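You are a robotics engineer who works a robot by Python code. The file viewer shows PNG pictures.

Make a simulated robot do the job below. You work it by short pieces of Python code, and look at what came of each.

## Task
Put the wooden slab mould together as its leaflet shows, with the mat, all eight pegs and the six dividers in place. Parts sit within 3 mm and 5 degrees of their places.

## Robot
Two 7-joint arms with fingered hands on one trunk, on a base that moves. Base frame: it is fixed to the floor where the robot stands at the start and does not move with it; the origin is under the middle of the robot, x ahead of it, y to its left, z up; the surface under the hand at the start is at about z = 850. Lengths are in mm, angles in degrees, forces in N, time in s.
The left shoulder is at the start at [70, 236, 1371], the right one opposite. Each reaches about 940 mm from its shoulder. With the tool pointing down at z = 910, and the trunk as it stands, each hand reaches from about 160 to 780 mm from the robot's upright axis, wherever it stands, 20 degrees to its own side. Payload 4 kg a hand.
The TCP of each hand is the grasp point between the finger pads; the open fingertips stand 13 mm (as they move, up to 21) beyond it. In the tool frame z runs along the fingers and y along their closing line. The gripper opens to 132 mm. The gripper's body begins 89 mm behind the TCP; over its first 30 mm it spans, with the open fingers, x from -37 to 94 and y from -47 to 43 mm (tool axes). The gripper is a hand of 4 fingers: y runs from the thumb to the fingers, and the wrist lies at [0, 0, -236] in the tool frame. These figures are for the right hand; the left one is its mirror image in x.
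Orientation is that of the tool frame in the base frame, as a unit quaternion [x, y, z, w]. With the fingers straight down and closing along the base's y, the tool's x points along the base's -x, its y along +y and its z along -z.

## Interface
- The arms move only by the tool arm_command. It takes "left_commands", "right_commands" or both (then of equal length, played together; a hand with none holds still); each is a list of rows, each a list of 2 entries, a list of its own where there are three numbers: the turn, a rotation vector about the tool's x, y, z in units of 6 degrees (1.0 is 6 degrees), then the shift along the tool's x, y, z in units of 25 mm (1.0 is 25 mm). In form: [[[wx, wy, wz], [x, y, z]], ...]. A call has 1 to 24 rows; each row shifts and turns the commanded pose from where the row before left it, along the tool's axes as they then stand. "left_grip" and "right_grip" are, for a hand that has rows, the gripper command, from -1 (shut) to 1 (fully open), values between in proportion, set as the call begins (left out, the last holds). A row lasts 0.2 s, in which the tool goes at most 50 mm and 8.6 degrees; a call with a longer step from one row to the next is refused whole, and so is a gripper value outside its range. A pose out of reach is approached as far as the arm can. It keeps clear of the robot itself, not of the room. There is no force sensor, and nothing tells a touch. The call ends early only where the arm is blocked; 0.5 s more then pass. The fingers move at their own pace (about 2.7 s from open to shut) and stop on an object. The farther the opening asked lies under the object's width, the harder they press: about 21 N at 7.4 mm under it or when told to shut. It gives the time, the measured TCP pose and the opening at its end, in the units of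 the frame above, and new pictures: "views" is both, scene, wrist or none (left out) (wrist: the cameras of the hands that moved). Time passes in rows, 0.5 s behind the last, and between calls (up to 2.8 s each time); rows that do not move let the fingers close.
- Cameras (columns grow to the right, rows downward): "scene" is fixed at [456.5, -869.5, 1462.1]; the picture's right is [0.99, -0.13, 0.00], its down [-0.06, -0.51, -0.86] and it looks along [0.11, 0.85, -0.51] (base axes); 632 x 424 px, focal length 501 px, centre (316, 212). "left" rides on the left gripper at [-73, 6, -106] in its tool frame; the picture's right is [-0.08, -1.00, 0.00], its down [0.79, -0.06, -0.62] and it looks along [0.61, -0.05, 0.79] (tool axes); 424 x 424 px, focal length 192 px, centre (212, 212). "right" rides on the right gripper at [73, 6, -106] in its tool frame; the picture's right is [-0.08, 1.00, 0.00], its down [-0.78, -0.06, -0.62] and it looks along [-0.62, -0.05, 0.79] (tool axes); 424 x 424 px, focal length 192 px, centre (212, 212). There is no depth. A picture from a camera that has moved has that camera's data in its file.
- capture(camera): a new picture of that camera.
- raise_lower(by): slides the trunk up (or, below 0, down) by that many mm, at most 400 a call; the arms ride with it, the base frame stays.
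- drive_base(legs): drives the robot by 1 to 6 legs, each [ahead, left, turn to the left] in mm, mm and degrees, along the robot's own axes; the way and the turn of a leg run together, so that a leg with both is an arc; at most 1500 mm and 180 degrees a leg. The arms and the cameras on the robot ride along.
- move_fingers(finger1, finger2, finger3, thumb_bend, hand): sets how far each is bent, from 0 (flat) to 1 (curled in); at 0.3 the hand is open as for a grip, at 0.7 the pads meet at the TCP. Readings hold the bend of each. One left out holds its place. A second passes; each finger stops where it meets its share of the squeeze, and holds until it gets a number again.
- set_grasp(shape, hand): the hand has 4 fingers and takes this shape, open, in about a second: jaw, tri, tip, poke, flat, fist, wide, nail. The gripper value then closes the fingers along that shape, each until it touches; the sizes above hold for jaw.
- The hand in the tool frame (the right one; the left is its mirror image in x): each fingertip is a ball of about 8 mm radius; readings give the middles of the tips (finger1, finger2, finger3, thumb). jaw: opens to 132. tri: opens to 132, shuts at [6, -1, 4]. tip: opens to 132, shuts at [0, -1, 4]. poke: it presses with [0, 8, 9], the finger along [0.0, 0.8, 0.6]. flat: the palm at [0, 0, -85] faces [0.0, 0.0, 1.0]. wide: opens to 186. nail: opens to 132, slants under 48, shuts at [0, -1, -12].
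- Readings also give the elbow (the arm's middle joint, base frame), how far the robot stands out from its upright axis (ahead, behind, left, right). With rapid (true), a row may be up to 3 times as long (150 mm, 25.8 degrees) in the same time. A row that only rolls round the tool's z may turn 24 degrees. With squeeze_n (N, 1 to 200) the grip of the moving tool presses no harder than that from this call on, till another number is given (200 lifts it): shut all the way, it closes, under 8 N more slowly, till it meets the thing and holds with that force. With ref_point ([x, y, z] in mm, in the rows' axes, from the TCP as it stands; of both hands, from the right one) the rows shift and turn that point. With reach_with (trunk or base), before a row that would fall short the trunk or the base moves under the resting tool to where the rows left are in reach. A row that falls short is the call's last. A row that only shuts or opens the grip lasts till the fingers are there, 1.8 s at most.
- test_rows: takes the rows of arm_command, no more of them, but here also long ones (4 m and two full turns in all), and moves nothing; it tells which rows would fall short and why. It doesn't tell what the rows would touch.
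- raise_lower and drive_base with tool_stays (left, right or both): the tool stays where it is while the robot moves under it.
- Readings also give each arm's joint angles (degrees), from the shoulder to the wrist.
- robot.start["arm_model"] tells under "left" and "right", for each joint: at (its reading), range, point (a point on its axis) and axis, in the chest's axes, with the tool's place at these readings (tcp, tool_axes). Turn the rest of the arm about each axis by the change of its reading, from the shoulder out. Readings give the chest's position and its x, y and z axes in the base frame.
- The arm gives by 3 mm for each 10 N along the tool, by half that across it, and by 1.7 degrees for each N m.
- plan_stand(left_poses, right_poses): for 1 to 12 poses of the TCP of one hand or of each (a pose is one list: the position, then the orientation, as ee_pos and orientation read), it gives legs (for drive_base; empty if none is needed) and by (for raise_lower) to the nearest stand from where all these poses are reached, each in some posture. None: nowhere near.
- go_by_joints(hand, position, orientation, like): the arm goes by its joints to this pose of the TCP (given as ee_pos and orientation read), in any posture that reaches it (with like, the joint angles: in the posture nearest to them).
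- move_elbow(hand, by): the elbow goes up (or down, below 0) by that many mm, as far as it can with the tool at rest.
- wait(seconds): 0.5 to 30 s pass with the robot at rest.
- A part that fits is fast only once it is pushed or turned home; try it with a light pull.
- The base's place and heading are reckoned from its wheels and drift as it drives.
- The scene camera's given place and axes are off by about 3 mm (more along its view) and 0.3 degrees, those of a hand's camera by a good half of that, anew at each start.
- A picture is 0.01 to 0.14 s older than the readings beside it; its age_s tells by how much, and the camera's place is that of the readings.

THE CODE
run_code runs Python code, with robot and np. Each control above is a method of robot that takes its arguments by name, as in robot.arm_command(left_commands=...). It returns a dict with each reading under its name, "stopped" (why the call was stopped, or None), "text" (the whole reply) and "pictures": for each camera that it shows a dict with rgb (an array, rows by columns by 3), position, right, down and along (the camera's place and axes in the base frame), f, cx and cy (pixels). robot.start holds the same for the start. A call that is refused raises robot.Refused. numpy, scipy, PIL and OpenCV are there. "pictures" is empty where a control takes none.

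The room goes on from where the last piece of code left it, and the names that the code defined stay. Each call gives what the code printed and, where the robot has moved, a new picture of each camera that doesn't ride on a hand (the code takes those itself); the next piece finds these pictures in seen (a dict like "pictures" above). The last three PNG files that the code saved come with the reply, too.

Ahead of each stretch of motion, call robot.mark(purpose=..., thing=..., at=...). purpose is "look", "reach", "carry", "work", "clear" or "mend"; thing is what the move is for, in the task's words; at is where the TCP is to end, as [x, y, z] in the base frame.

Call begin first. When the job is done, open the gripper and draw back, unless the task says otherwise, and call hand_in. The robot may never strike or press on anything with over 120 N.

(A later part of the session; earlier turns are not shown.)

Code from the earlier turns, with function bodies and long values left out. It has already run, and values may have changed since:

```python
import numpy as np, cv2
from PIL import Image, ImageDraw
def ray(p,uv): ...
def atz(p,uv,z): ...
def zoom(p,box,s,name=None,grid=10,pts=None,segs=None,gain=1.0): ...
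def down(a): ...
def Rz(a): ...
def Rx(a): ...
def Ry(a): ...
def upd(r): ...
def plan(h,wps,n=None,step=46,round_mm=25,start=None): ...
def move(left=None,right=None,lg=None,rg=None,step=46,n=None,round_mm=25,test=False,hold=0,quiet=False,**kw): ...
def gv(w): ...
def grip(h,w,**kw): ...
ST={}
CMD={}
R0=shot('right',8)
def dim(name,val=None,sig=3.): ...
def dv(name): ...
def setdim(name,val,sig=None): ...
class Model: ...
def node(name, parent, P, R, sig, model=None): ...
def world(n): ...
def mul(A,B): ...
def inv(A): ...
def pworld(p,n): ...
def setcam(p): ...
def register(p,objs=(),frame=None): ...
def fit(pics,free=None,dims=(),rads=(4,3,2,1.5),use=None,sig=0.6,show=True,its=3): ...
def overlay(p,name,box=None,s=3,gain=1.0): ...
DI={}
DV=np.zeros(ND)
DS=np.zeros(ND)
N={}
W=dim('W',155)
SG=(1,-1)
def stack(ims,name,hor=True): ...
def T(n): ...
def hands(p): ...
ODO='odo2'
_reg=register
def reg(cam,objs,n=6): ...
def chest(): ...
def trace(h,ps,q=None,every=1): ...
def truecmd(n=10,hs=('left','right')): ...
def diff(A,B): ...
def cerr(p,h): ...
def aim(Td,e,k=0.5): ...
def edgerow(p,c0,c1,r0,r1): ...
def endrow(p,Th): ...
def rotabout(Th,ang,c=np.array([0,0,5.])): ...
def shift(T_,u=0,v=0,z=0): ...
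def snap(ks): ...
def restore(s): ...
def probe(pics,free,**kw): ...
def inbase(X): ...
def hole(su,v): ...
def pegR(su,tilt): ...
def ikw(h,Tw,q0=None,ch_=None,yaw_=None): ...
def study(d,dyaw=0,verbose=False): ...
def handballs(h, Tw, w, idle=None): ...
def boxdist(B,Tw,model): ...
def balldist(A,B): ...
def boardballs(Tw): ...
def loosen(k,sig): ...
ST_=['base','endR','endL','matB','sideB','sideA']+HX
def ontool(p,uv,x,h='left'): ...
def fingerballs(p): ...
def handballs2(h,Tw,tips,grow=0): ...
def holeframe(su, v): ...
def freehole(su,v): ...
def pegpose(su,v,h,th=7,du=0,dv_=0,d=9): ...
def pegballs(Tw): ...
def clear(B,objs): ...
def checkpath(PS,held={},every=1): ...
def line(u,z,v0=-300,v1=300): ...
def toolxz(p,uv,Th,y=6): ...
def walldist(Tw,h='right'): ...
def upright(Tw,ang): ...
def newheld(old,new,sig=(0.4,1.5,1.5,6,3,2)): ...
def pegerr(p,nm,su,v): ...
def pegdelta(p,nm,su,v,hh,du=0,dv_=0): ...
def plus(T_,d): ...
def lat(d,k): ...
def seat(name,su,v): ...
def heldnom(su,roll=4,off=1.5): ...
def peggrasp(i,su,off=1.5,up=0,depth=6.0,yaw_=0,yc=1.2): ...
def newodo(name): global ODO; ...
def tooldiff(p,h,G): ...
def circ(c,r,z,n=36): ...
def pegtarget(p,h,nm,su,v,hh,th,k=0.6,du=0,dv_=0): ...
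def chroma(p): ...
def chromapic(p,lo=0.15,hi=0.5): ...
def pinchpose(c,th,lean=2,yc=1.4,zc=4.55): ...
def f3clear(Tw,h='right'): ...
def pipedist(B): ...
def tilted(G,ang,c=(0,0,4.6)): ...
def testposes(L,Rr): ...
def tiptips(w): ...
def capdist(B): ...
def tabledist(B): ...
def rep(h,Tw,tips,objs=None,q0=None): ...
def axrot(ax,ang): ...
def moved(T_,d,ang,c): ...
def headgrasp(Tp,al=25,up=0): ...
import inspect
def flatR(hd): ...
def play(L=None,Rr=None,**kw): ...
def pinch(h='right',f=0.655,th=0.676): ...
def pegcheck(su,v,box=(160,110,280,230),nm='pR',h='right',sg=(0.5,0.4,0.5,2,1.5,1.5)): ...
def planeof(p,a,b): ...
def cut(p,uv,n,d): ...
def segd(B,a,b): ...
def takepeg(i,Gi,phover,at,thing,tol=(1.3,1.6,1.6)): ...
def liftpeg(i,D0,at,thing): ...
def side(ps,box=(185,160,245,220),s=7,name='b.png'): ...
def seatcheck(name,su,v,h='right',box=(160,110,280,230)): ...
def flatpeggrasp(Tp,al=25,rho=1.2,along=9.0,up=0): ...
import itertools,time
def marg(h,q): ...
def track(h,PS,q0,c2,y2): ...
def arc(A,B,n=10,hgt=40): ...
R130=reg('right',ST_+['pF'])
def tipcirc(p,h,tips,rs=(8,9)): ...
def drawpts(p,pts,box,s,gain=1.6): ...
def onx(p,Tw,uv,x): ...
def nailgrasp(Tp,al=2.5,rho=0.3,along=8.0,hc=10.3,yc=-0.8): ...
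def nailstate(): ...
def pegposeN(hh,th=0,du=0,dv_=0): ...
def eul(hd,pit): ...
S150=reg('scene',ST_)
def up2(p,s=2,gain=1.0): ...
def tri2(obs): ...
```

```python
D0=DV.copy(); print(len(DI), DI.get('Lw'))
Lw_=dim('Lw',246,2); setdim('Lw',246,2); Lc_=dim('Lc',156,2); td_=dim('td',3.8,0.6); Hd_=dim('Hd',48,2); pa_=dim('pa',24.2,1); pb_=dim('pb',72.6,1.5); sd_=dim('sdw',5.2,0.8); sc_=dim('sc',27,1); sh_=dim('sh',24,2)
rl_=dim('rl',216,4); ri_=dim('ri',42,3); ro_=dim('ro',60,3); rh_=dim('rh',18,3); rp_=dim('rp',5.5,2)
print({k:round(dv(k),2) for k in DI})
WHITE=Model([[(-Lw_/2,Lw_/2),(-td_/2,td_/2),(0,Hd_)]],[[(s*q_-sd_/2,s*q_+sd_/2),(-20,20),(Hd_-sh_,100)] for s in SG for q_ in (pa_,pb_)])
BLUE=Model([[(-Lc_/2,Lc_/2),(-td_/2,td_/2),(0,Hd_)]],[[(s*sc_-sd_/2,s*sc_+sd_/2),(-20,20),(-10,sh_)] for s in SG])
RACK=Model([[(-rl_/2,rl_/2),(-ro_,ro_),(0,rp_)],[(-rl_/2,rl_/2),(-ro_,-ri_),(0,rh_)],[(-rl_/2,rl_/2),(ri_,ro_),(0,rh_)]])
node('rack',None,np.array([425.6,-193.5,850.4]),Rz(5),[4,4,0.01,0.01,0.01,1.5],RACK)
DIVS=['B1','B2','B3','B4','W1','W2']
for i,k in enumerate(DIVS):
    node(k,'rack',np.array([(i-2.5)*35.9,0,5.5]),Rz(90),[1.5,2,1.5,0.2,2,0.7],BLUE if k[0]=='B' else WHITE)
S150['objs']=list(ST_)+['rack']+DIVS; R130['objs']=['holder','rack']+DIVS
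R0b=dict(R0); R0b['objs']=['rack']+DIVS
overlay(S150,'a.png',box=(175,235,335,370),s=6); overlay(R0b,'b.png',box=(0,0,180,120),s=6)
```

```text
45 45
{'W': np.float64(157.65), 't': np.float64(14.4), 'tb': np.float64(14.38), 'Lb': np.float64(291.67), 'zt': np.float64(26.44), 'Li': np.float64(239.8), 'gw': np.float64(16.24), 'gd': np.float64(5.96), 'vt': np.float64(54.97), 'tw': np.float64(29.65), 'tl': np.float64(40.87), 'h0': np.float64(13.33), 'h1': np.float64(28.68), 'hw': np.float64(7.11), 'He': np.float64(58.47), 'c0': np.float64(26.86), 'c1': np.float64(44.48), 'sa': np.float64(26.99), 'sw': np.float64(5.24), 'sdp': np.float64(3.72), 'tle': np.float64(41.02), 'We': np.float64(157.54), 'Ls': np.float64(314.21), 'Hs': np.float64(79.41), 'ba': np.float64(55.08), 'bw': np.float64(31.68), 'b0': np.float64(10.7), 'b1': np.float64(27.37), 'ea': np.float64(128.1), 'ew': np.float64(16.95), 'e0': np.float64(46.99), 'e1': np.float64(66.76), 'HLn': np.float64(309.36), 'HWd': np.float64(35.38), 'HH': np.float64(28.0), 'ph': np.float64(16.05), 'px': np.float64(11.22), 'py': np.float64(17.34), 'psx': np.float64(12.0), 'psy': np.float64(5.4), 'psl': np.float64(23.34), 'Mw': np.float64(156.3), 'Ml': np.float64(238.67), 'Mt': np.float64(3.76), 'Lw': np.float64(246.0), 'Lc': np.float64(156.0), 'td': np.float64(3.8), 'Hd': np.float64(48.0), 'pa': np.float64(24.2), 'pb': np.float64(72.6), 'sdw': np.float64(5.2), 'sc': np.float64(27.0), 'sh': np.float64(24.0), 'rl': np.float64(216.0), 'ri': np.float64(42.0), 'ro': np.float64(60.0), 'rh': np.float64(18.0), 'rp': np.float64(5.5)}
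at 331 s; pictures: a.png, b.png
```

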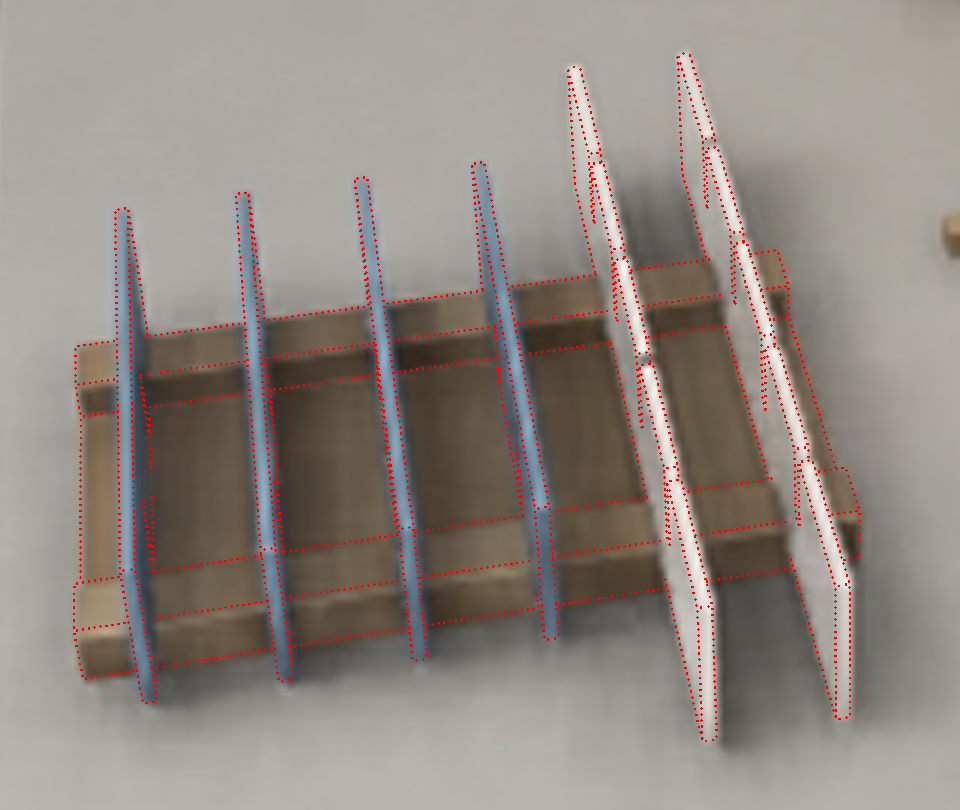

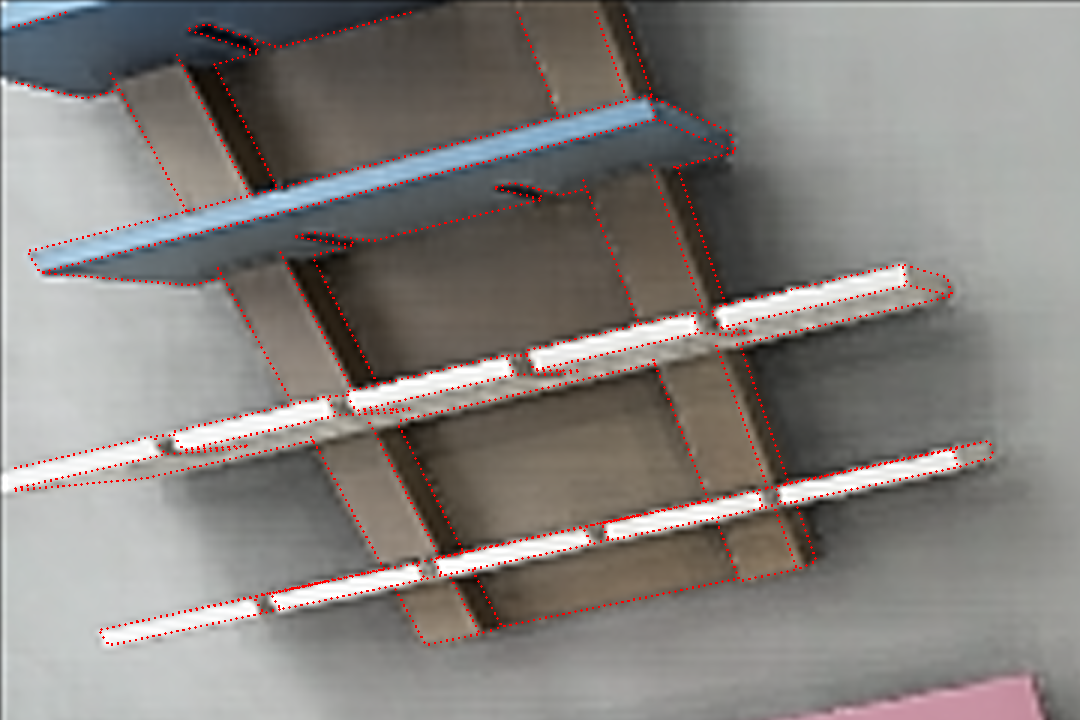

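```python
R0b['id']=9000
fit([S150,R0b,R130],free=['rack']+DIVS,dims=('Lw','Lc','td','Hd','pa','pb','sdw','sc','rl','ri','ro','rh'),rads=(2,1.5,1.2))
Bw=world('base')
def divgrasp(Tw,D=7.0,yc=-1.0,up=0):
    # fingers on the -u side, camera at -v
    R=Rz(np.degrees(np.arctan2(Tw[1][1,0],Tw[1][0,0]))-90)@down(180)
    top=Tw[0]+Tw[1][:,2]*dv('Hd')
    return top+[0,0,-D+4.6+up]-R[:,1]*yc,R
KP=[divgrasp(world('W2')),divgrasp(world('B1')),divgrasp(world('B1'),up=90)]
KP+=[(Bw[0]+Bw[1]@[27,0,z_],Bw[1]@down(180)) for z_ in (76,140)]
KP+=[(Bw[0]+Bw[1]@[0,v_,z_],Bw[1]@down(-90)) for v_ in (72,-72) for z_ in (88,140)]
out=[]
for x_,y_,hd,z_ in itertools.product((40,100,160),(120,180,240),(0,9.6),(1425,1370)):
    c2=np.array([x_,y_,z_],float); worst=0; mm=np.full(7,999.)
    for P_ in KP:
        q,e=ikw('right',P_,q0=[85,15,-120,85,-62,0,-60],ch_=c2,yaw_=hd); worst=max(worst,e); mm=np.minimum(mm,marg('right',q))
    out.append((worst,-mm.min(),x_,y_,hd,z_,mm.astype(int).tolist()))
for o in sorted(out)[:14]: print(o)
```

```text
pics [(275, 's', 1282, 0.18), (9000, 'r', 794, 0.17), (252, 'r', 507, 0.2)]
rack           [ 426.08 -193.93  850.4     5.09    0.      0.  ] d [ 0.48 -0.43  0.    0.    0.    0.09] sd [0.15 0.08 0.01 0.01 0.01 0.08]
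B1             [-89.86  -0.26   5.18  89.81   0.01  -0.47] d [-0.11 -0.26 -0.32 -0.01 -0.47 -0.19] sd [0.51 0.72 0.67 0.19 0.68 0.25]
B2             [-53.89  -0.46   4.98  89.75  -0.01  -0.57] d [-0.04 -0.46 -0.52  0.01 -0.57 -0.25] sd [0.51 0.69 0.71 0.19 0.76 0.26]
B3             [-18.16  -0.56   5.19  89.73  -0.01  -0.19] d [-0.21 -0.56 -0.31  0.01 -0.19 -0.27] sd [0.3  0.57 0.65 0.19 0.37 0.17]
B4             [18.08 -0.15  5.09 89.84  0.01 -0.53] d [ 0.13 -0.15 -0.41 -0.01 -0.53 -0.16] sd [0.29 0.47 0.62 0.18 0.3  0.11]
W1             [53.96 -0.68  4.11 89.84  0.14 -0.31] d [ 0.11 -0.68 -1.39 -0.14 -0.31 -0.16] sd [0.2  0.56 0.74 0.17 0.18 0.09]
W2             [89.72 -0.04  4.99 89.86  0.09  0.06] d [-0.03 -0.04 -0.51 -0.09  0.06 -0.14] sd [0.22 0.53 0.68 0.16 0.22 0.09]
Lw=246.85(0.74) Lc=155.53(0.58) td=3.65(0.07) Hd=48.16(0.45) pa=24.48(0.47) pb=73.48(0.52) sdw=5.12(0.54) sc=26.64(0.80) rl=215.39(0.31) ri=42.06(0.11) ro=61.76(0.09) rh=16.46(0.10)
(0, np.float64(-9.0), 100, 240, 9.6, 1425, [71, 24, 11, 9, 15, 92, 56])
(0, np.float64(-6.0), 100, 240, 0, 1370, [66, 10, 10, 6, 6, 84, 54])
(0, np.float64(-6.0), 160, 240, 0, 1425, [71, 15, 15, 6, 14, 88, 59])
(0, np.float64(-5.0), 160, 240, 9.6, 1425, [70, 21, 15, 5, 15, 90, 61])
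(0, np.float64(-4.0), 40, 240, 9.6, 1370, [66, 19, 4, 10, 8, 80, 52])
(0, np.float64(-4.0), 100, 240, 0, 1425, [72, 7, 4, 11, 15, 84, 54])
(0, np.float64(-3.0), 100, 240, 9.6, 1370, [65, 24, 15, 3, 11, 94, 56])
(0.1, np.float64(-3.0), 40, 240, 9.6, 1425, [72, 16, 3, 15, 18, 80, 53])
(1.5, np.float64(-3.0), 40, 180, 9.6, 1370, [67, 7, 3, 3, 3, 71, 56])
(2.6, np.float64(-3.0), 100, 180, 9.6, 1425, [60, 14, 9, 3, 3, 84, 60])
(9.3, np.float64(-3.0), 40, 180, 9.6, 1425, [73, 5, 3, 8, 18, 73, 54])
(13.1, np.float64(-3.0), 40, 240, 0, 1370, [68, 3, 3, 14, 4, 67, 51])
(13.2, np.float64(-3.0), 160, 240, 0, 1370, [66, 18, 19, 3, 3, 90, 59])
(14.7, np.float64(-3.0), 160, 240, 9.6, 1370, [65, 8, 18, 3, 3, 92, 62])
at 331 s; pictures: none, as the robot has not moved
```

```python
out=[]
for x_,y_,hd,z_ in itertools.product((80,120,160),(260,290,320),(9.6,),(1425,1390)):
    c2=np.array([x_,y_,z_],float); worst=0; mm=np.full(7,999.)
    for P_ in KP:
        q,e=ikw('right',P_,q0=[85,15,-120,85,-62,0,-60],ch_=c2,yaw_=hd); worst=max(worst,e); mm=np.minimum(mm,marg('right',q))
    out.append((worst,-mm.min(),x_,y_,hd,z_,mm.astype(int).tolist()))
for o in sorted(out)[:10]: print(o)
```

```text
(0, np.float64(-13.0), 160, 320, 9.6, 1390, [65, 13, 13, 14, 14, 103, 54])
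(0, np.float64(-12.0), 120, 320, 9.6, 1390, [65, 19, 12, 16, 14, 102, 51])
(0, np.float64(-12.0), 160, 290, 9.6, 1425, [69, 18, 12, 12, 16, 98, 57])
(0, np.float64(-11.0), 120, 290, 9.6, 1390, [66, 19, 13, 11, 13, 99, 54])
(0, np.float64(-11.0), 120, 290, 9.6, 1425, [69, 23, 11, 15, 16, 98, 54])
(0, np.float64(-11.0), 160, 320, 9.6, 1425, [68, 18, 11, 17, 17, 102, 53])
(0, np.float64(-10.0), 80, 260, 9.6, 1390, [67, 27, 11, 10, 13, 93, 53])
(0, np.float64(-10.0), 80, 290, 9.6, 1390, [66, 26, 10, 15, 13, 95, 50])
(0, np.float64(-10.0), 120, 260, 9.6, 1425, [70, 25, 12, 10, 15, 94, 56])
(0, np.float64(-9.0), 80, 260, 9.6, 1425, [70, 25, 9, 14, 15, 93, 53])
at 331 s; pictures: none, as the robot has not moved
```

```python
ST_.append('rack'); ST_+=DIVS
C=CMD['right']
GW2=divgrasp(world('W2')); H1=(GW2[0]+[-134,18,130],GW2[1])
wr=[shift(C,u=-22,z=10),(np.array([555,300,985.]),eul(0,-65)),(np.array([480,150,1045.]),eul(-35,-12)),H1]
PR=plan('right',wr,step=46,round_mm=20); print(len(PR))
checkpath({'right':PR},every=2)
testposes(None,PR)
```

```text
20
 | r [588. 321. 934.] qNLe 11.7 pipe 78 | L-R 273
 | r [564. 307. 968.] qNLe 46.1 pipe 55 | L-R 280
 | r [545. 280. 993.] qNLe 77.9 pipe 23 | L-R 308
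 | r [ 526.  242. 1008.] qNLe 105.0 pipe 21 | L-R 347
 | r [ 507.  205. 1023.] sideA 133.2 pipe 49 | L-R 391
 | r [ 489.  167. 1038.] sideA 153.4 pipe 78 | L-R 437
 | r [ 465.  101. 1043.] qNRe 171.4 pipe 83 | L-R 504
 | r [ 437.   14. 1039.] B2 152.1 pipe 103 | L-R 585
 | r [ 410.  -73. 1035.] B1 135.1 pipe 176 | L-R 670
 | r [ 386. -151. 1032.] B2 131.1 pipe 256 | L-R 749
 | r [ 380. -168. 1031.] B2 130.7 pipe 275 | L-R 767
right hand would fall short: row 10, 11, 12, 13, 14, 15, 16, 17, 18, 19, 20 (row 10: the arm would meet the robot's body; short by 14.0 mm and 5.0 degrees; another posture of the arm reaches the last pose; with reach_with the robot looks for a place from which the rows are in reach)
at 331 s; pictures: scene
```

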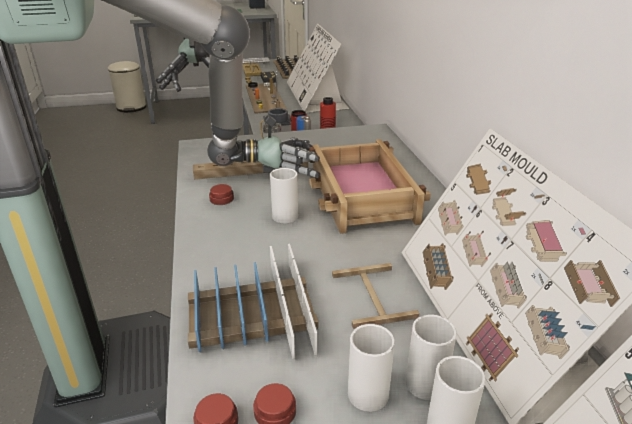

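```python
H1=(GW2[0]+[-134,18,110],GW2[1])
for wr in ([shift(C,u=-22,z=10),(np.array([560,305,990.]),eul(4,-55)),(np.array([560,250,1020.]),eul(0,-10)),(np.array([510,50,1020.]),eul(-40,0)),H1],
           [shift(C,u=-22,z=10),(np.array([555,310,985.]),eul(8,-50)),(np.array([545,270,1015.]),eul(4,-5)),(np.array([500,50,1020.]),eul(-35,0)),H1]):
    PR=plan('right',wr,step=46,round_mm=25); print(len(PR))
    if len(PR)<=24: testposes(None,PR)
    print([round(pipedist(handballs2('right',P_,ST['right_fingertips']))) for P_ in PR])
    q=ST['right_joint angles']
    for P_ in PR[::2]:
        q,e=ikw('right',P_,q); print(q,e)
```

```text
23
every row is in reach
[79, 72, 66, 59, 53, 47, 41, 39, 41, 45, 52, 53, 54, 59, 61, 61, 72, 98, 133, 174, 216, 252, 270]
[66, 0, -144, 79, -25, -100, -100] 0.0
[73, 11, -134, 97, -29, -94, -106] 0.0
[70, 26, -113, 109, -40, -83, -117] 0.0
[72, 27, -101, 110, -75, -63, -93] 0.0
[75, 31, -94, 107, -79, -41, -98] 0.0
[79, 32, -92, 99, -81, -21, -104] 0.0
[81, 42, -94, 104, -81, -15, -94] 0.0
[80, 54, -93, 108, -81, -11, -87] 0.0
[79, 66, -93, 111, -80, -9, -81] 0.0
[77, 80, -94, 116, -77, -9, -75] 0.0
[76, 93, -95, 117, -73, -8, -72] 0.0
[75, 100, -97, 116, -70, -7, -71] 0.0
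24
every row is in reach
[79, 74, 69, 64, 59, 55, 49, 45, 43, 45, 48, 50, 51, 57, 58, 60, 64, 82, 111, 145, 182, 221, 254, 270]
[66, 0, -144, 79, -25, -100, -100] 0.0
[73, 9, -136, 96, -29, -93, -105] 0.0
[75, 22, -122, 108, -38, -80, -112] 0.0
[78, 25, -110, 111, -64, -61, -98] 0.0
[81, 28, -104, 108, -71, -39, -99] 0.0
[83, 28, -99, 100, -76, -18, -105] 0.0
[83, 37, -97, 102, -79, -11, -100] 0.0
[82, 50, -96, 108, -79, -10, -92] 0.0
[81, 64, -96, 111, -79, -8, -86] 0.0
[80, 76, -96, 116, -77, -9, -79] 0.0
[79, 88, -97, 118, -74, -9, -74] 0.0
[78, 98, -99, 117, -71, -7, -71] 0.0
at 331 s; pictures: scene
```

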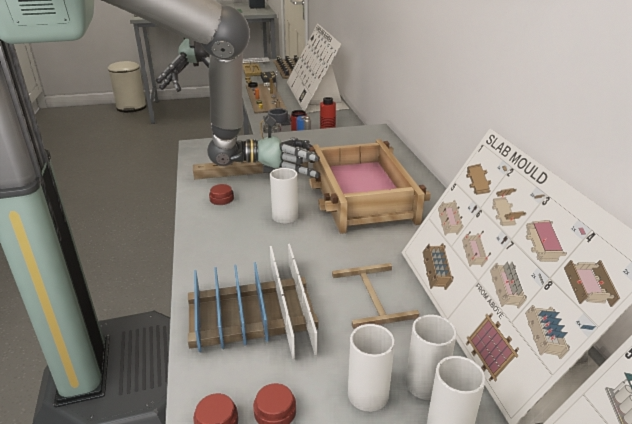

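```python
robot.mark(purpose='reach',thing='long white divider',at=GW2[0].round().tolist())
play(None,PR)
r=robot.drive_base(legs=[[129.0,-40.0,0]]); upd(r); print(r['stopped'],r['robot x, y, heading'],r['chest position'])
newodo('odo5')
r=robot.set_grasp(shape='jaw',hand='right'); upd(r); print(ST['right_fingertips'])
R151=reg('right',ST_); L151=reg('left',ST_)
fit([R151,L151],free=[ODO]+hands(R151),rads=(5,4,3,2,1.5))
tc=truecmd()
for h in tc: CMD[h]=tc[h][0]; print(h,tc[h][0][0],tc[h][1:])
ch=np.array(ST['chest position']); yaw=ST['robot x, y, heading'][2]
overlay(R151,'a.png',s=2); overlay(L151,'b.png',s=2)
```

```text
right pos [ 382.   -167.74 1011.2 ] err [1.51 0.27 0.05] rot [ 0.25 -0.07  0.18] w 27.2 q [85, 100, -105, 116, -72, -8, -72]
None [132.7, 280.1, 9.2] [137.3, 281.0, 1421.8]
[[22.4, 75.1, 5.4], [0.7, 72.0, 4.6], [-22.9, 73.3, 4.7], [0.2, -73.0, 4.1]]
pics [(276, 'r', 1636, 0.16), (277, 'l', 456, 0.2)]
odo5           [-0.82  0.68  0.   -0.28 -0.    0.  ] d [-1.07 -0.75  0.    0.   -0.   -0.07] sd [0.56 0.8  0.   0.   0.   0.06]
left@339.50    [ 420.02  621.06 1012.46  -89.98  -40.12  179.83] d [-0.47 -0.5   0.82  0.    0.14 -0.09] sd [0.62 0.54 0.36 0.06 0.05 0.06]
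right@339.50   [ 515.77 -188.09 1012.37  -84.83    0.07 -179.8 ] d [ 0.45  0.49  0.69 -0.07  0.02 -0.08] sd [0.62 0.54 0.1  0.03 0.04 0.07]
left [ 422.19  620.03 1011.83] (np.float64(0.4072003001888446), 10)
right [ 513.92 -189.78 1010.95] (np.float64(0.48067136418015893), 10)
at 339 s; pictures: scene, a.png, b.png
```

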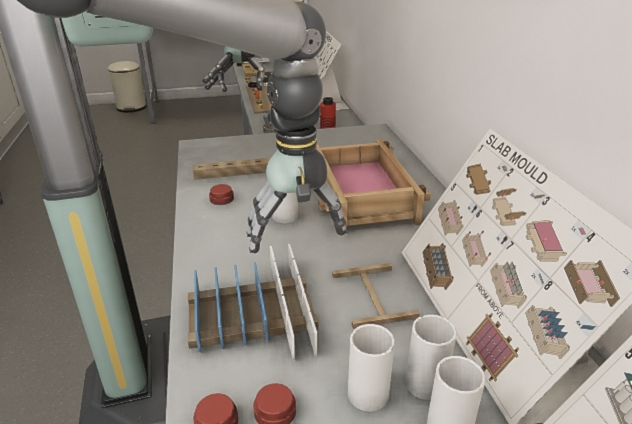

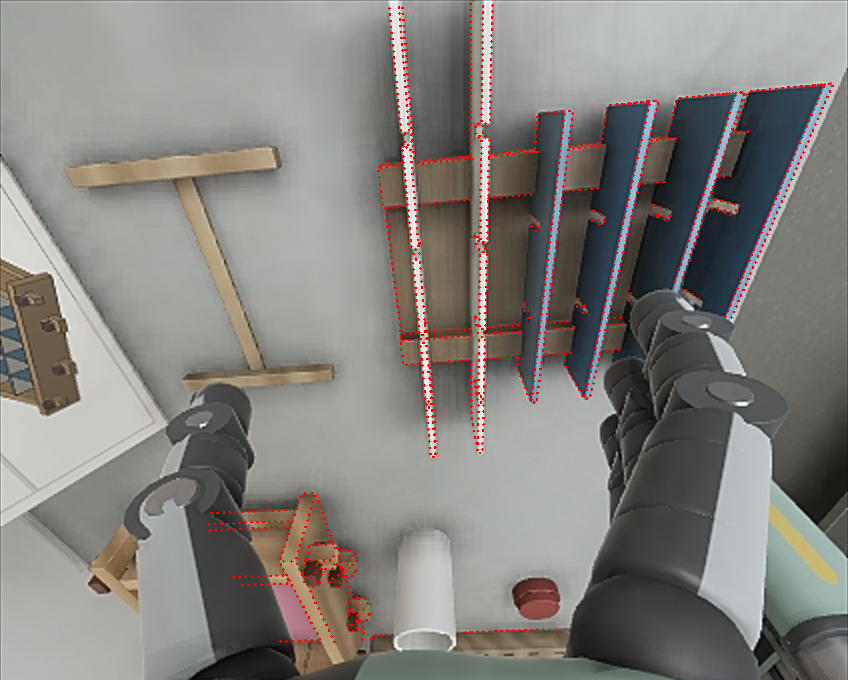

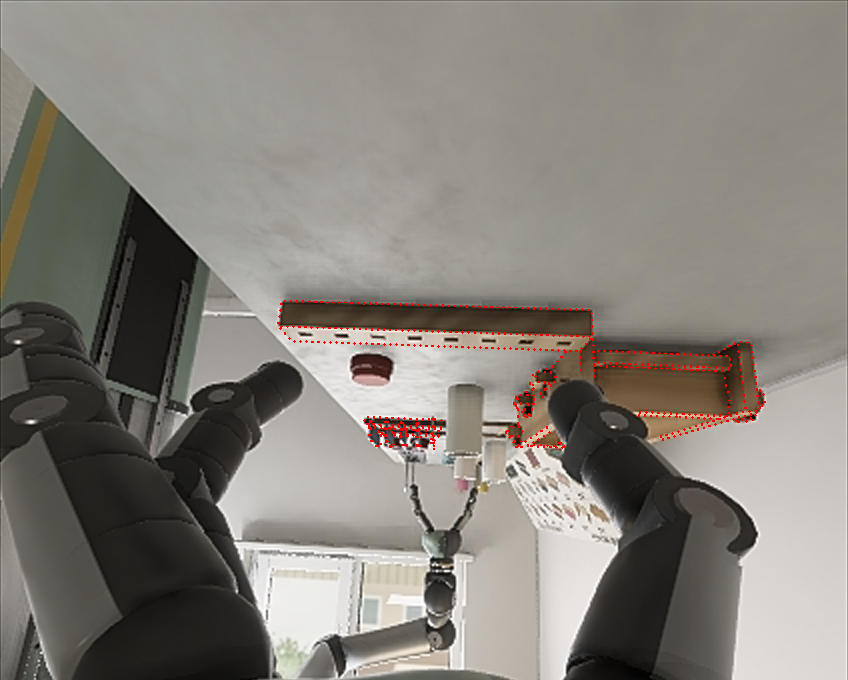

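```python
fit([S150,R0b,R130,R151],free=['rack']+DIVS+hands(R151)[1:],dims=('Lw','Lc','td','Hd','pa','pb','sdw','sc','sh','rl','ri','ro','rh'),rads=(2,1.5,1.2))
GW2=divgrasp(world('W2'),D=7.5,yc=-1.0); print(GW2)
def jawtips(w): return [[23,w/2+8,5],[0,w/2+8,5],[-23,w/2+8,5],[0,-w/2-10,4]]
for w in (11,4):
    B=handballs2('right',GW2,jawtips(w)); print(w,[clear(B[i*18:i*18+18],['W1']) for i in range(4)],[clear(B[i*18:i*18+18],['W2']) for i in range(4)])
zoom(R151,(250,90,380,170),7,'a.png',gain=1.6)
move(right=[plus(GW2,[0,0,22])],rg=gv(11),n=12)
print(ST['right_fingertips'])
R152=reg('right',ST_); fit([R152],free=hands(R152)[1:]); print(cerr(R152,'right'),probe([R152],['W2']))
overlay(R152,'b.png',s=2)
```

```text
pics [(275, 's', 1244, 0.18), (9000, 'r', 795, 0.18), (252, 'r', 502, 0.21), (276, 'r', 1616, 0.12)]
rack           [ 426.14 -193.95  850.4     5.02    0.      0.  ] d [ 0.54 -0.45  0.    0.    0.    0.02] sd [0.12 0.07 0.01 0.01 0.01 0.05]
B1             [-89.87   0.07   5.19  89.81  -0.02  -0.5 ] d [-0.12  0.07 -0.31  0.02 -0.5  -0.19] sd [0.41 0.19 0.47 0.15 0.58 0.16]
B2             [-54.03   0.02   5.23  89.78  -0.04  -0.31] d [-0.18  0.02 -0.27  0.04 -0.31 -0.22] sd [0.28 0.18 0.45 0.16 0.35 0.15]
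B3             [-18.07  -0.01   5.23  89.81  -0.05  -0.31] d [-0.12 -0.01 -0.27  0.05 -0.31 -0.19] sd [0.2  0.17 0.44 0.15 0.27 0.1 ]
B4             [17.99 -0.2   5.12 89.91 -0.01 -0.56] d [ 0.04 -0.2  -0.38  0.01 -0.56 -0.09] sd [0.21 0.19 0.48 0.16 0.23 0.08]
W1             [53.89 -0.08  5.09 89.86  0.11 -0.28] d [ 0.04 -0.08 -0.41 -0.11 -0.28 -0.14] sd [0.16 0.25 0.48 0.16 0.13 0.06]
W2             [89.61 -0.02  5.27 89.93  0.06  0.15] d [-0.14 -0.02 -0.23 -0.06  0.15 -0.07] sd [0.19 0.27 0.5  0.15 0.2  0.06]
right@339.50   [ 515.67 -187.93 1012.03  -84.88    0.09 -179.78] d [ 0.35  0.65  0.34 -0.05  0.   -0.13] sd [0.14 0.14 0.22 0.04 0.06 0.02]
Lw=247.20(0.62) Lc=155.46(0.24) td=3.58(0.04) Hd=47.85(0.37) pa=24.37(0.24) pb=73.53(0.22) sdw=5.27(0.23) sc=26.88(0.14) sh=24.71(0.54) rl=215.55(0.25) ri=42.10(0.08) ro=61.78(0.08) rh=16.39(0.10)
(array([ 514.53, -186.16,  900.62]), array([[ 0.09, -1.  ,  0.  ],
       [-1.  , -0.09,  0.  ],
       [ 0.  ,  0.  , -1.  ]]))
11 ['W1 3.0', 'W1 3.0', 'W1 3.0', 'W1 39.5'] ['W2 4.8', 'W2 4.7', 'W2 4.8', 'W2 3.5']
4 ['W1 4.0', 'W1 3.9', 'W1 4.0', 'W1 36.0'] ['W2 1.3', 'W2 1.2', 'W2 1.3', 'W2 0.0']
right pos [ 514.85 -187.19  922.4 ] err [ 0.33 -1.03 -0.22] rot [ 0.25 -0.07  0.03] w 11.8 q [76, 92, -113, 108, -54, -10, -74]
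[[23.0, 12.8, 5.3], [-0.4, 11.9, 4.9], [-22.8, 13.0, 4.6], [0.4, -15.2, 3.3]]
pics [(278, 'r', 1484, 0.14)]
right@342.40   [ 516.94 -185.28  922.93  -84.84    0.06 -179.83] d [ 0.22 -0.43 -0.82 -0.1  -0.01 -0.08] sd [0.03 0.04 0.05 0.03 0.02 0.01]
[ 0.67 -1.01  0.31  0.07 -0.16 -0.08] {'W2': array([-0.12,  0.14,  0.33,  0.  ,  0.08,  0.03])}
at 342 s; pictures: scene, a.png, b.png
```

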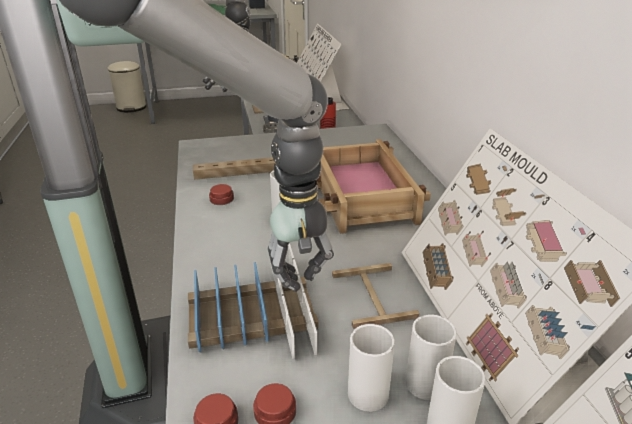

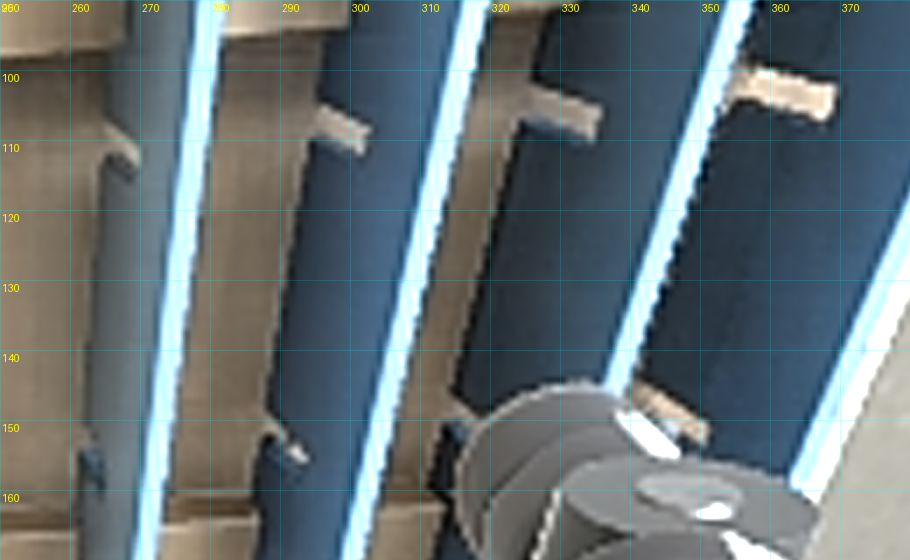

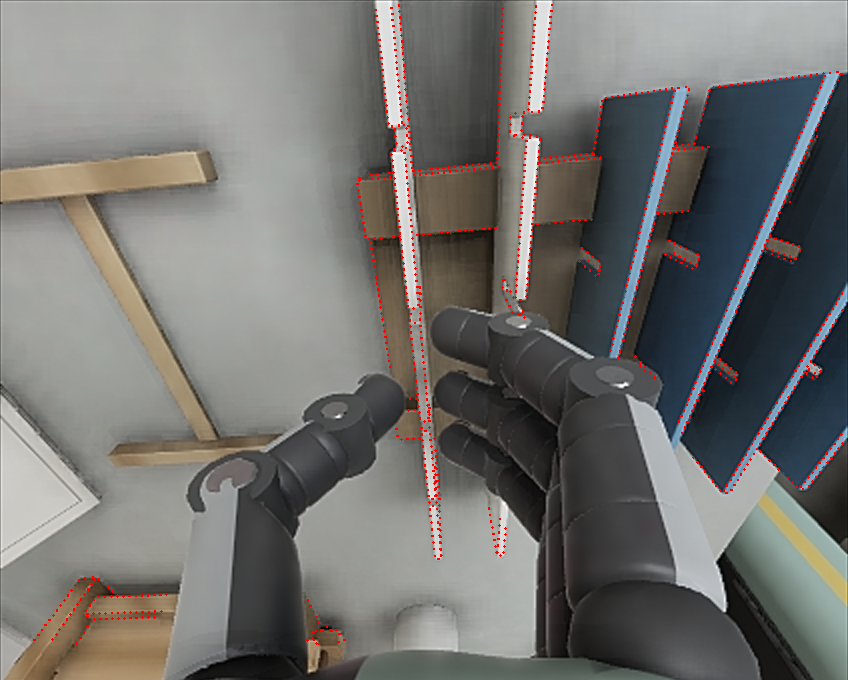

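```python
G=aim(GW2,cerr(R152,'right'),0.6)
move(right=[plus(G,[0,0,9]),G],n=3,round_mm=0)
R153=reg('right',ST_); fit([R153],free=hands(R153)[1:],show=False); print(diff(pworld(R153,'right'),GW2),probe([R153],['W2','W1']),ST['right_fingertips'])
Dh=mul(inv(pworld(R153,'right')),world('W2')); print(Dh)
overlay(R153,'b.png',s=2)
```

```text
right pos [ 514.25 -187.09  901.4 ] err [ 0.13 -1.53  0.96] rot [-0.2  -0.03 -0.02] w 10.9 q [73, 89, -115, 106, -50, -11, -74]
[ 0.49 -0.11  0.4  -0.38  0.01 -0.06] {'W2': array([-0.05, -0.39,  0.46, -0.03,  0.06,  0.02]), 'W1': array([-0.06, -0.09,  0.19,  0.05,  0.91,  0.17])} [[23.0, 12.8, 5.3], [-0.8, 13.4, 5.4], [-22.8, 13.0, 4.6], [-0.7, -14.6, 4.6]]
(array([-0.41, -0.43, 45.36]), array([[-1.  ,  0.  ,  0.01],
       [ 0.  ,  1.  , -0.  ],
       [-0.01, -0.  , -1.  ]]))
at 343 s; pictures: scene, b.png
```

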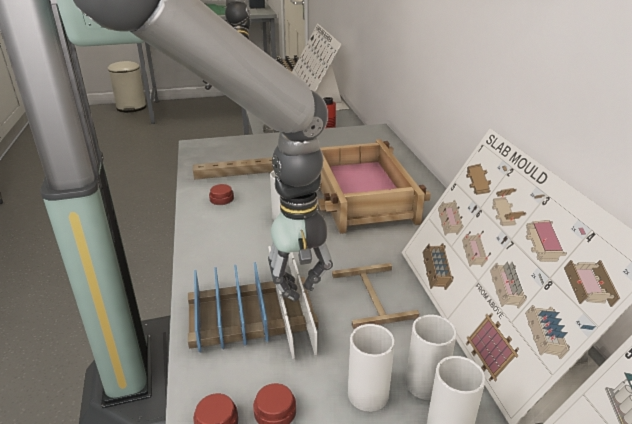

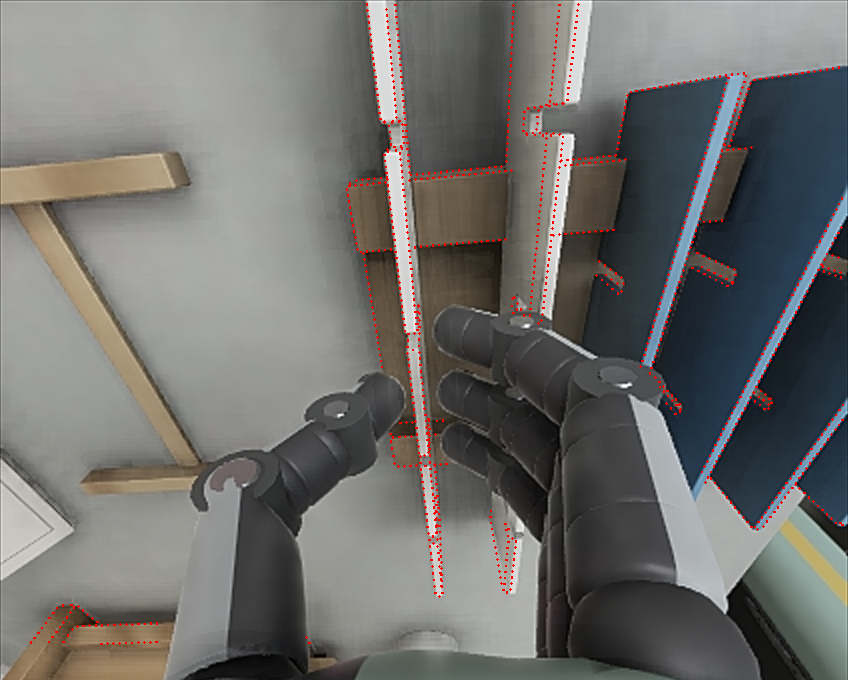

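```python
grip('right',0)
robot.mark(purpose='carry',thing='long white divider into the far slots of the end boards',at=[734,203,926])
C=CMD['right']
move(right=[plus(C,[0,0,10]),plus(C,[0,0,30]),plus(C,[3,0,62])],n=5,round_mm=0)
print(ST['right_fingertips'],ST['right_gripper_width'])
ST_.remove('W2')
node('dR','right',Dh[0],Dh[1],[1.5,2.5,1.5,5,1.5,1.5],WHITE)
loosen('W1',[1,1,0.5,0.2,5,0.5])
R154=reg('right',ST_+['dR'])
overlay(R154,'a.png',s=2)
```

```text
right pos [ 514.35 -187.09  901.1 ] err [ 0.23 -1.53  0.66] rot [-0.2  -0.03 -0.1 ] w 1.2 q [73, 89, -115, 106, -50, -11, -74]
  tips [[23.3, 7.2, 4.8], [-0.7, 6.9, 4.7], [-23.2, 7.1, 3.8], [-0.3, -9.2, 3.2]]
right pos [ 516.66 -187.    963.3 ] err [-0.47 -1.45  0.86] rot [-0.28 -0.11 -0.1 ] w 1.3 q [78, 96, -107, 112, -62, -10, -72]
[[23.3, 7.2, 4.8], [-0.7, 6.9, 4.7], [-23.3, 7.5, 5.3], [-0.3, -9.2, 3.2]] 1.3
at 346 s; pictures: scene, a.png
```

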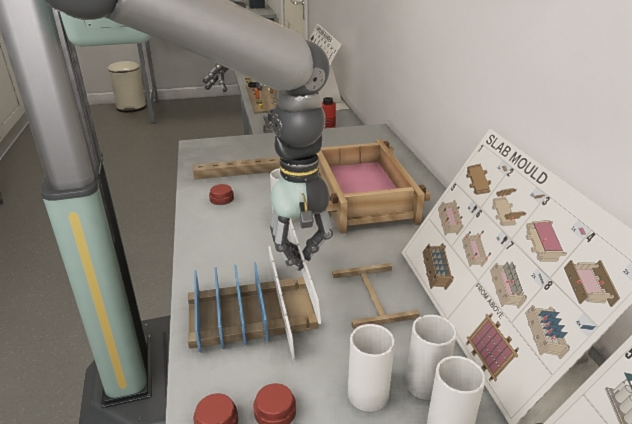

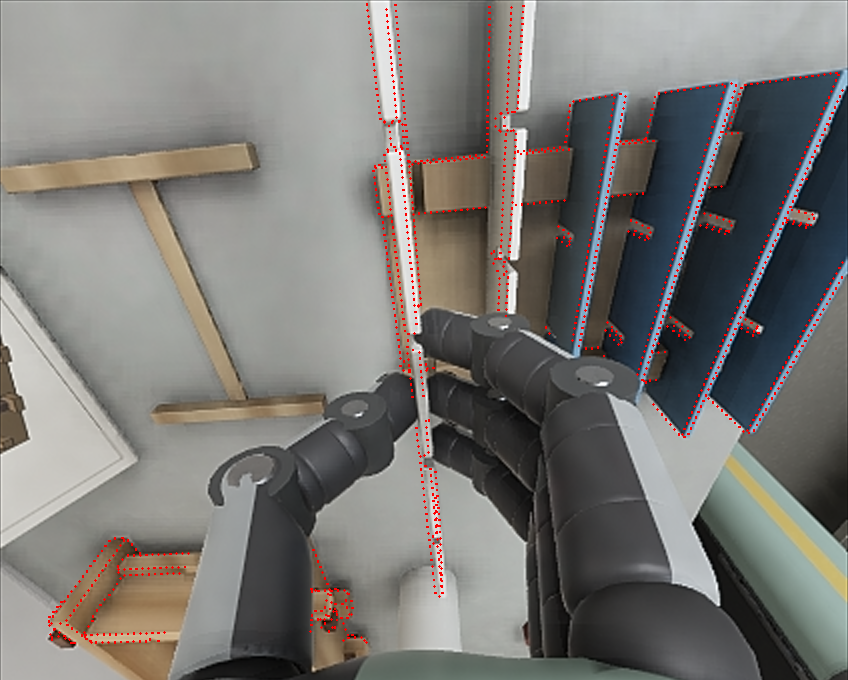

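```python
S154=reg('scene',ST_+['dR'])
def crop(p,box,s,gain=1.0): return Image.fromarray(np.clip(np.array(p['rgb'],float)*gain,0,255).astype('uint8')).crop(box).resize(((box[2]-box[0])*s,(box[3]-box[1])*s),Image.BICUBIC)
stack([crop(R153,(175,0,225,110),9),crop(R154,(175,0,225,110),9),crop(R154,(195,195,245,305),9)],'a.png')
overlay(S154,'b.png',box=(265,205,335,340),s=7)
```

```text
at 346 s; pictures: a.png, b.png
```

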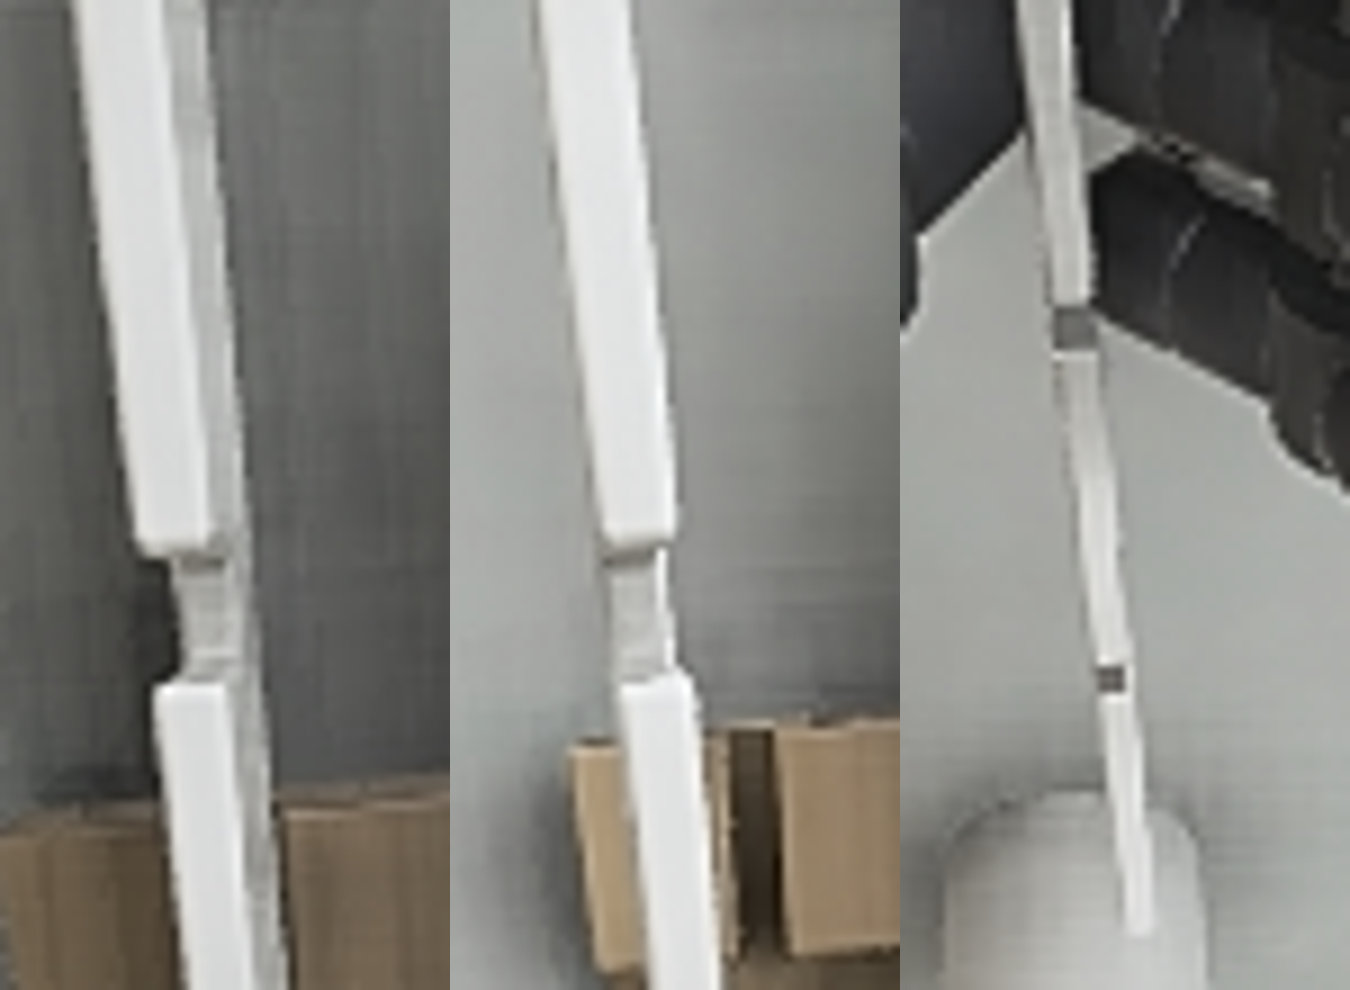

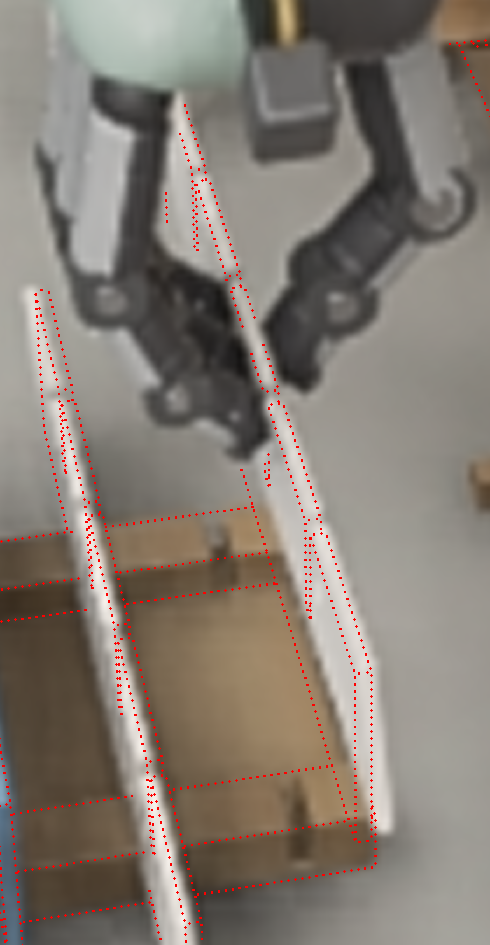

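```python
def rollabout(Tl,ang,zp):
    # roll a plate about the tool's x through (.,y,zp)
    c=np.array([0,Tl[0][1],zp]); Rr=Rx(ang); return c+Rr@(Tl[0]-c),Rr@Tl[1]
Dr=rollabout(Dh,6,4.5); print(Dr)
node('dR','right',Dr[0],Dr[1],[1.0,3,1.0,4,1,1],WHITE)
N['W1']['R']=Ry(-4)@N['W1']['R']; loosen('W1',[1,1,0.5,0.2,3,0.5])
fit([R154,S154],free=hands(R154)[1:]+['W1'],show=False)
fit([R154,S154],free=['dR','W1'],rads=(2,1.5,1.2))
print(T('dR'))
ims=[]
for p,box,s in ((R154,(175,0,225,110),9),(R154,(195,195,245,305),9),(S154,(265,205,335,340),7)):
    overlay(p,'a.png',box=box,s=s); ims.append(Image.open('a.png').copy())
stack(ims,'a.png')
```

```text
(array([-0.41, -4.7 , 45.13]), array([[-1.  ,  0.  ,  0.01],
       [ 0.  ,  0.99,  0.1 ],
       [-0.01,  0.1 , -0.99]]))
pics [(280, 'r', 1793, 0.12), (281, 's', 1204, 0.18)]
dR             [ -0.14  -2.74  44.04 179.47   0.14 175.47] d [ 0.27  1.96 -1.09 -1.37  0.18 -0.44] sd [0.31 0.05 0.34 0.06 0.27 0.03]
W1             [53.75  0.16  5.16 90.01  0.13 -3.58] d [-0.14  0.25  0.07 -0.03  0.7   0.16] sd [0.17 0.17 0.38 0.18 0.15 0.09]
(array([-0.14, -2.74, 44.04]), array([[-1.  ,  0.01,  0.  ],
       [ 0.01,  1.  ,  0.08],
       [-0.  ,  0.08, -1.  ]]))
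at 346 s; pictures: a.png
```

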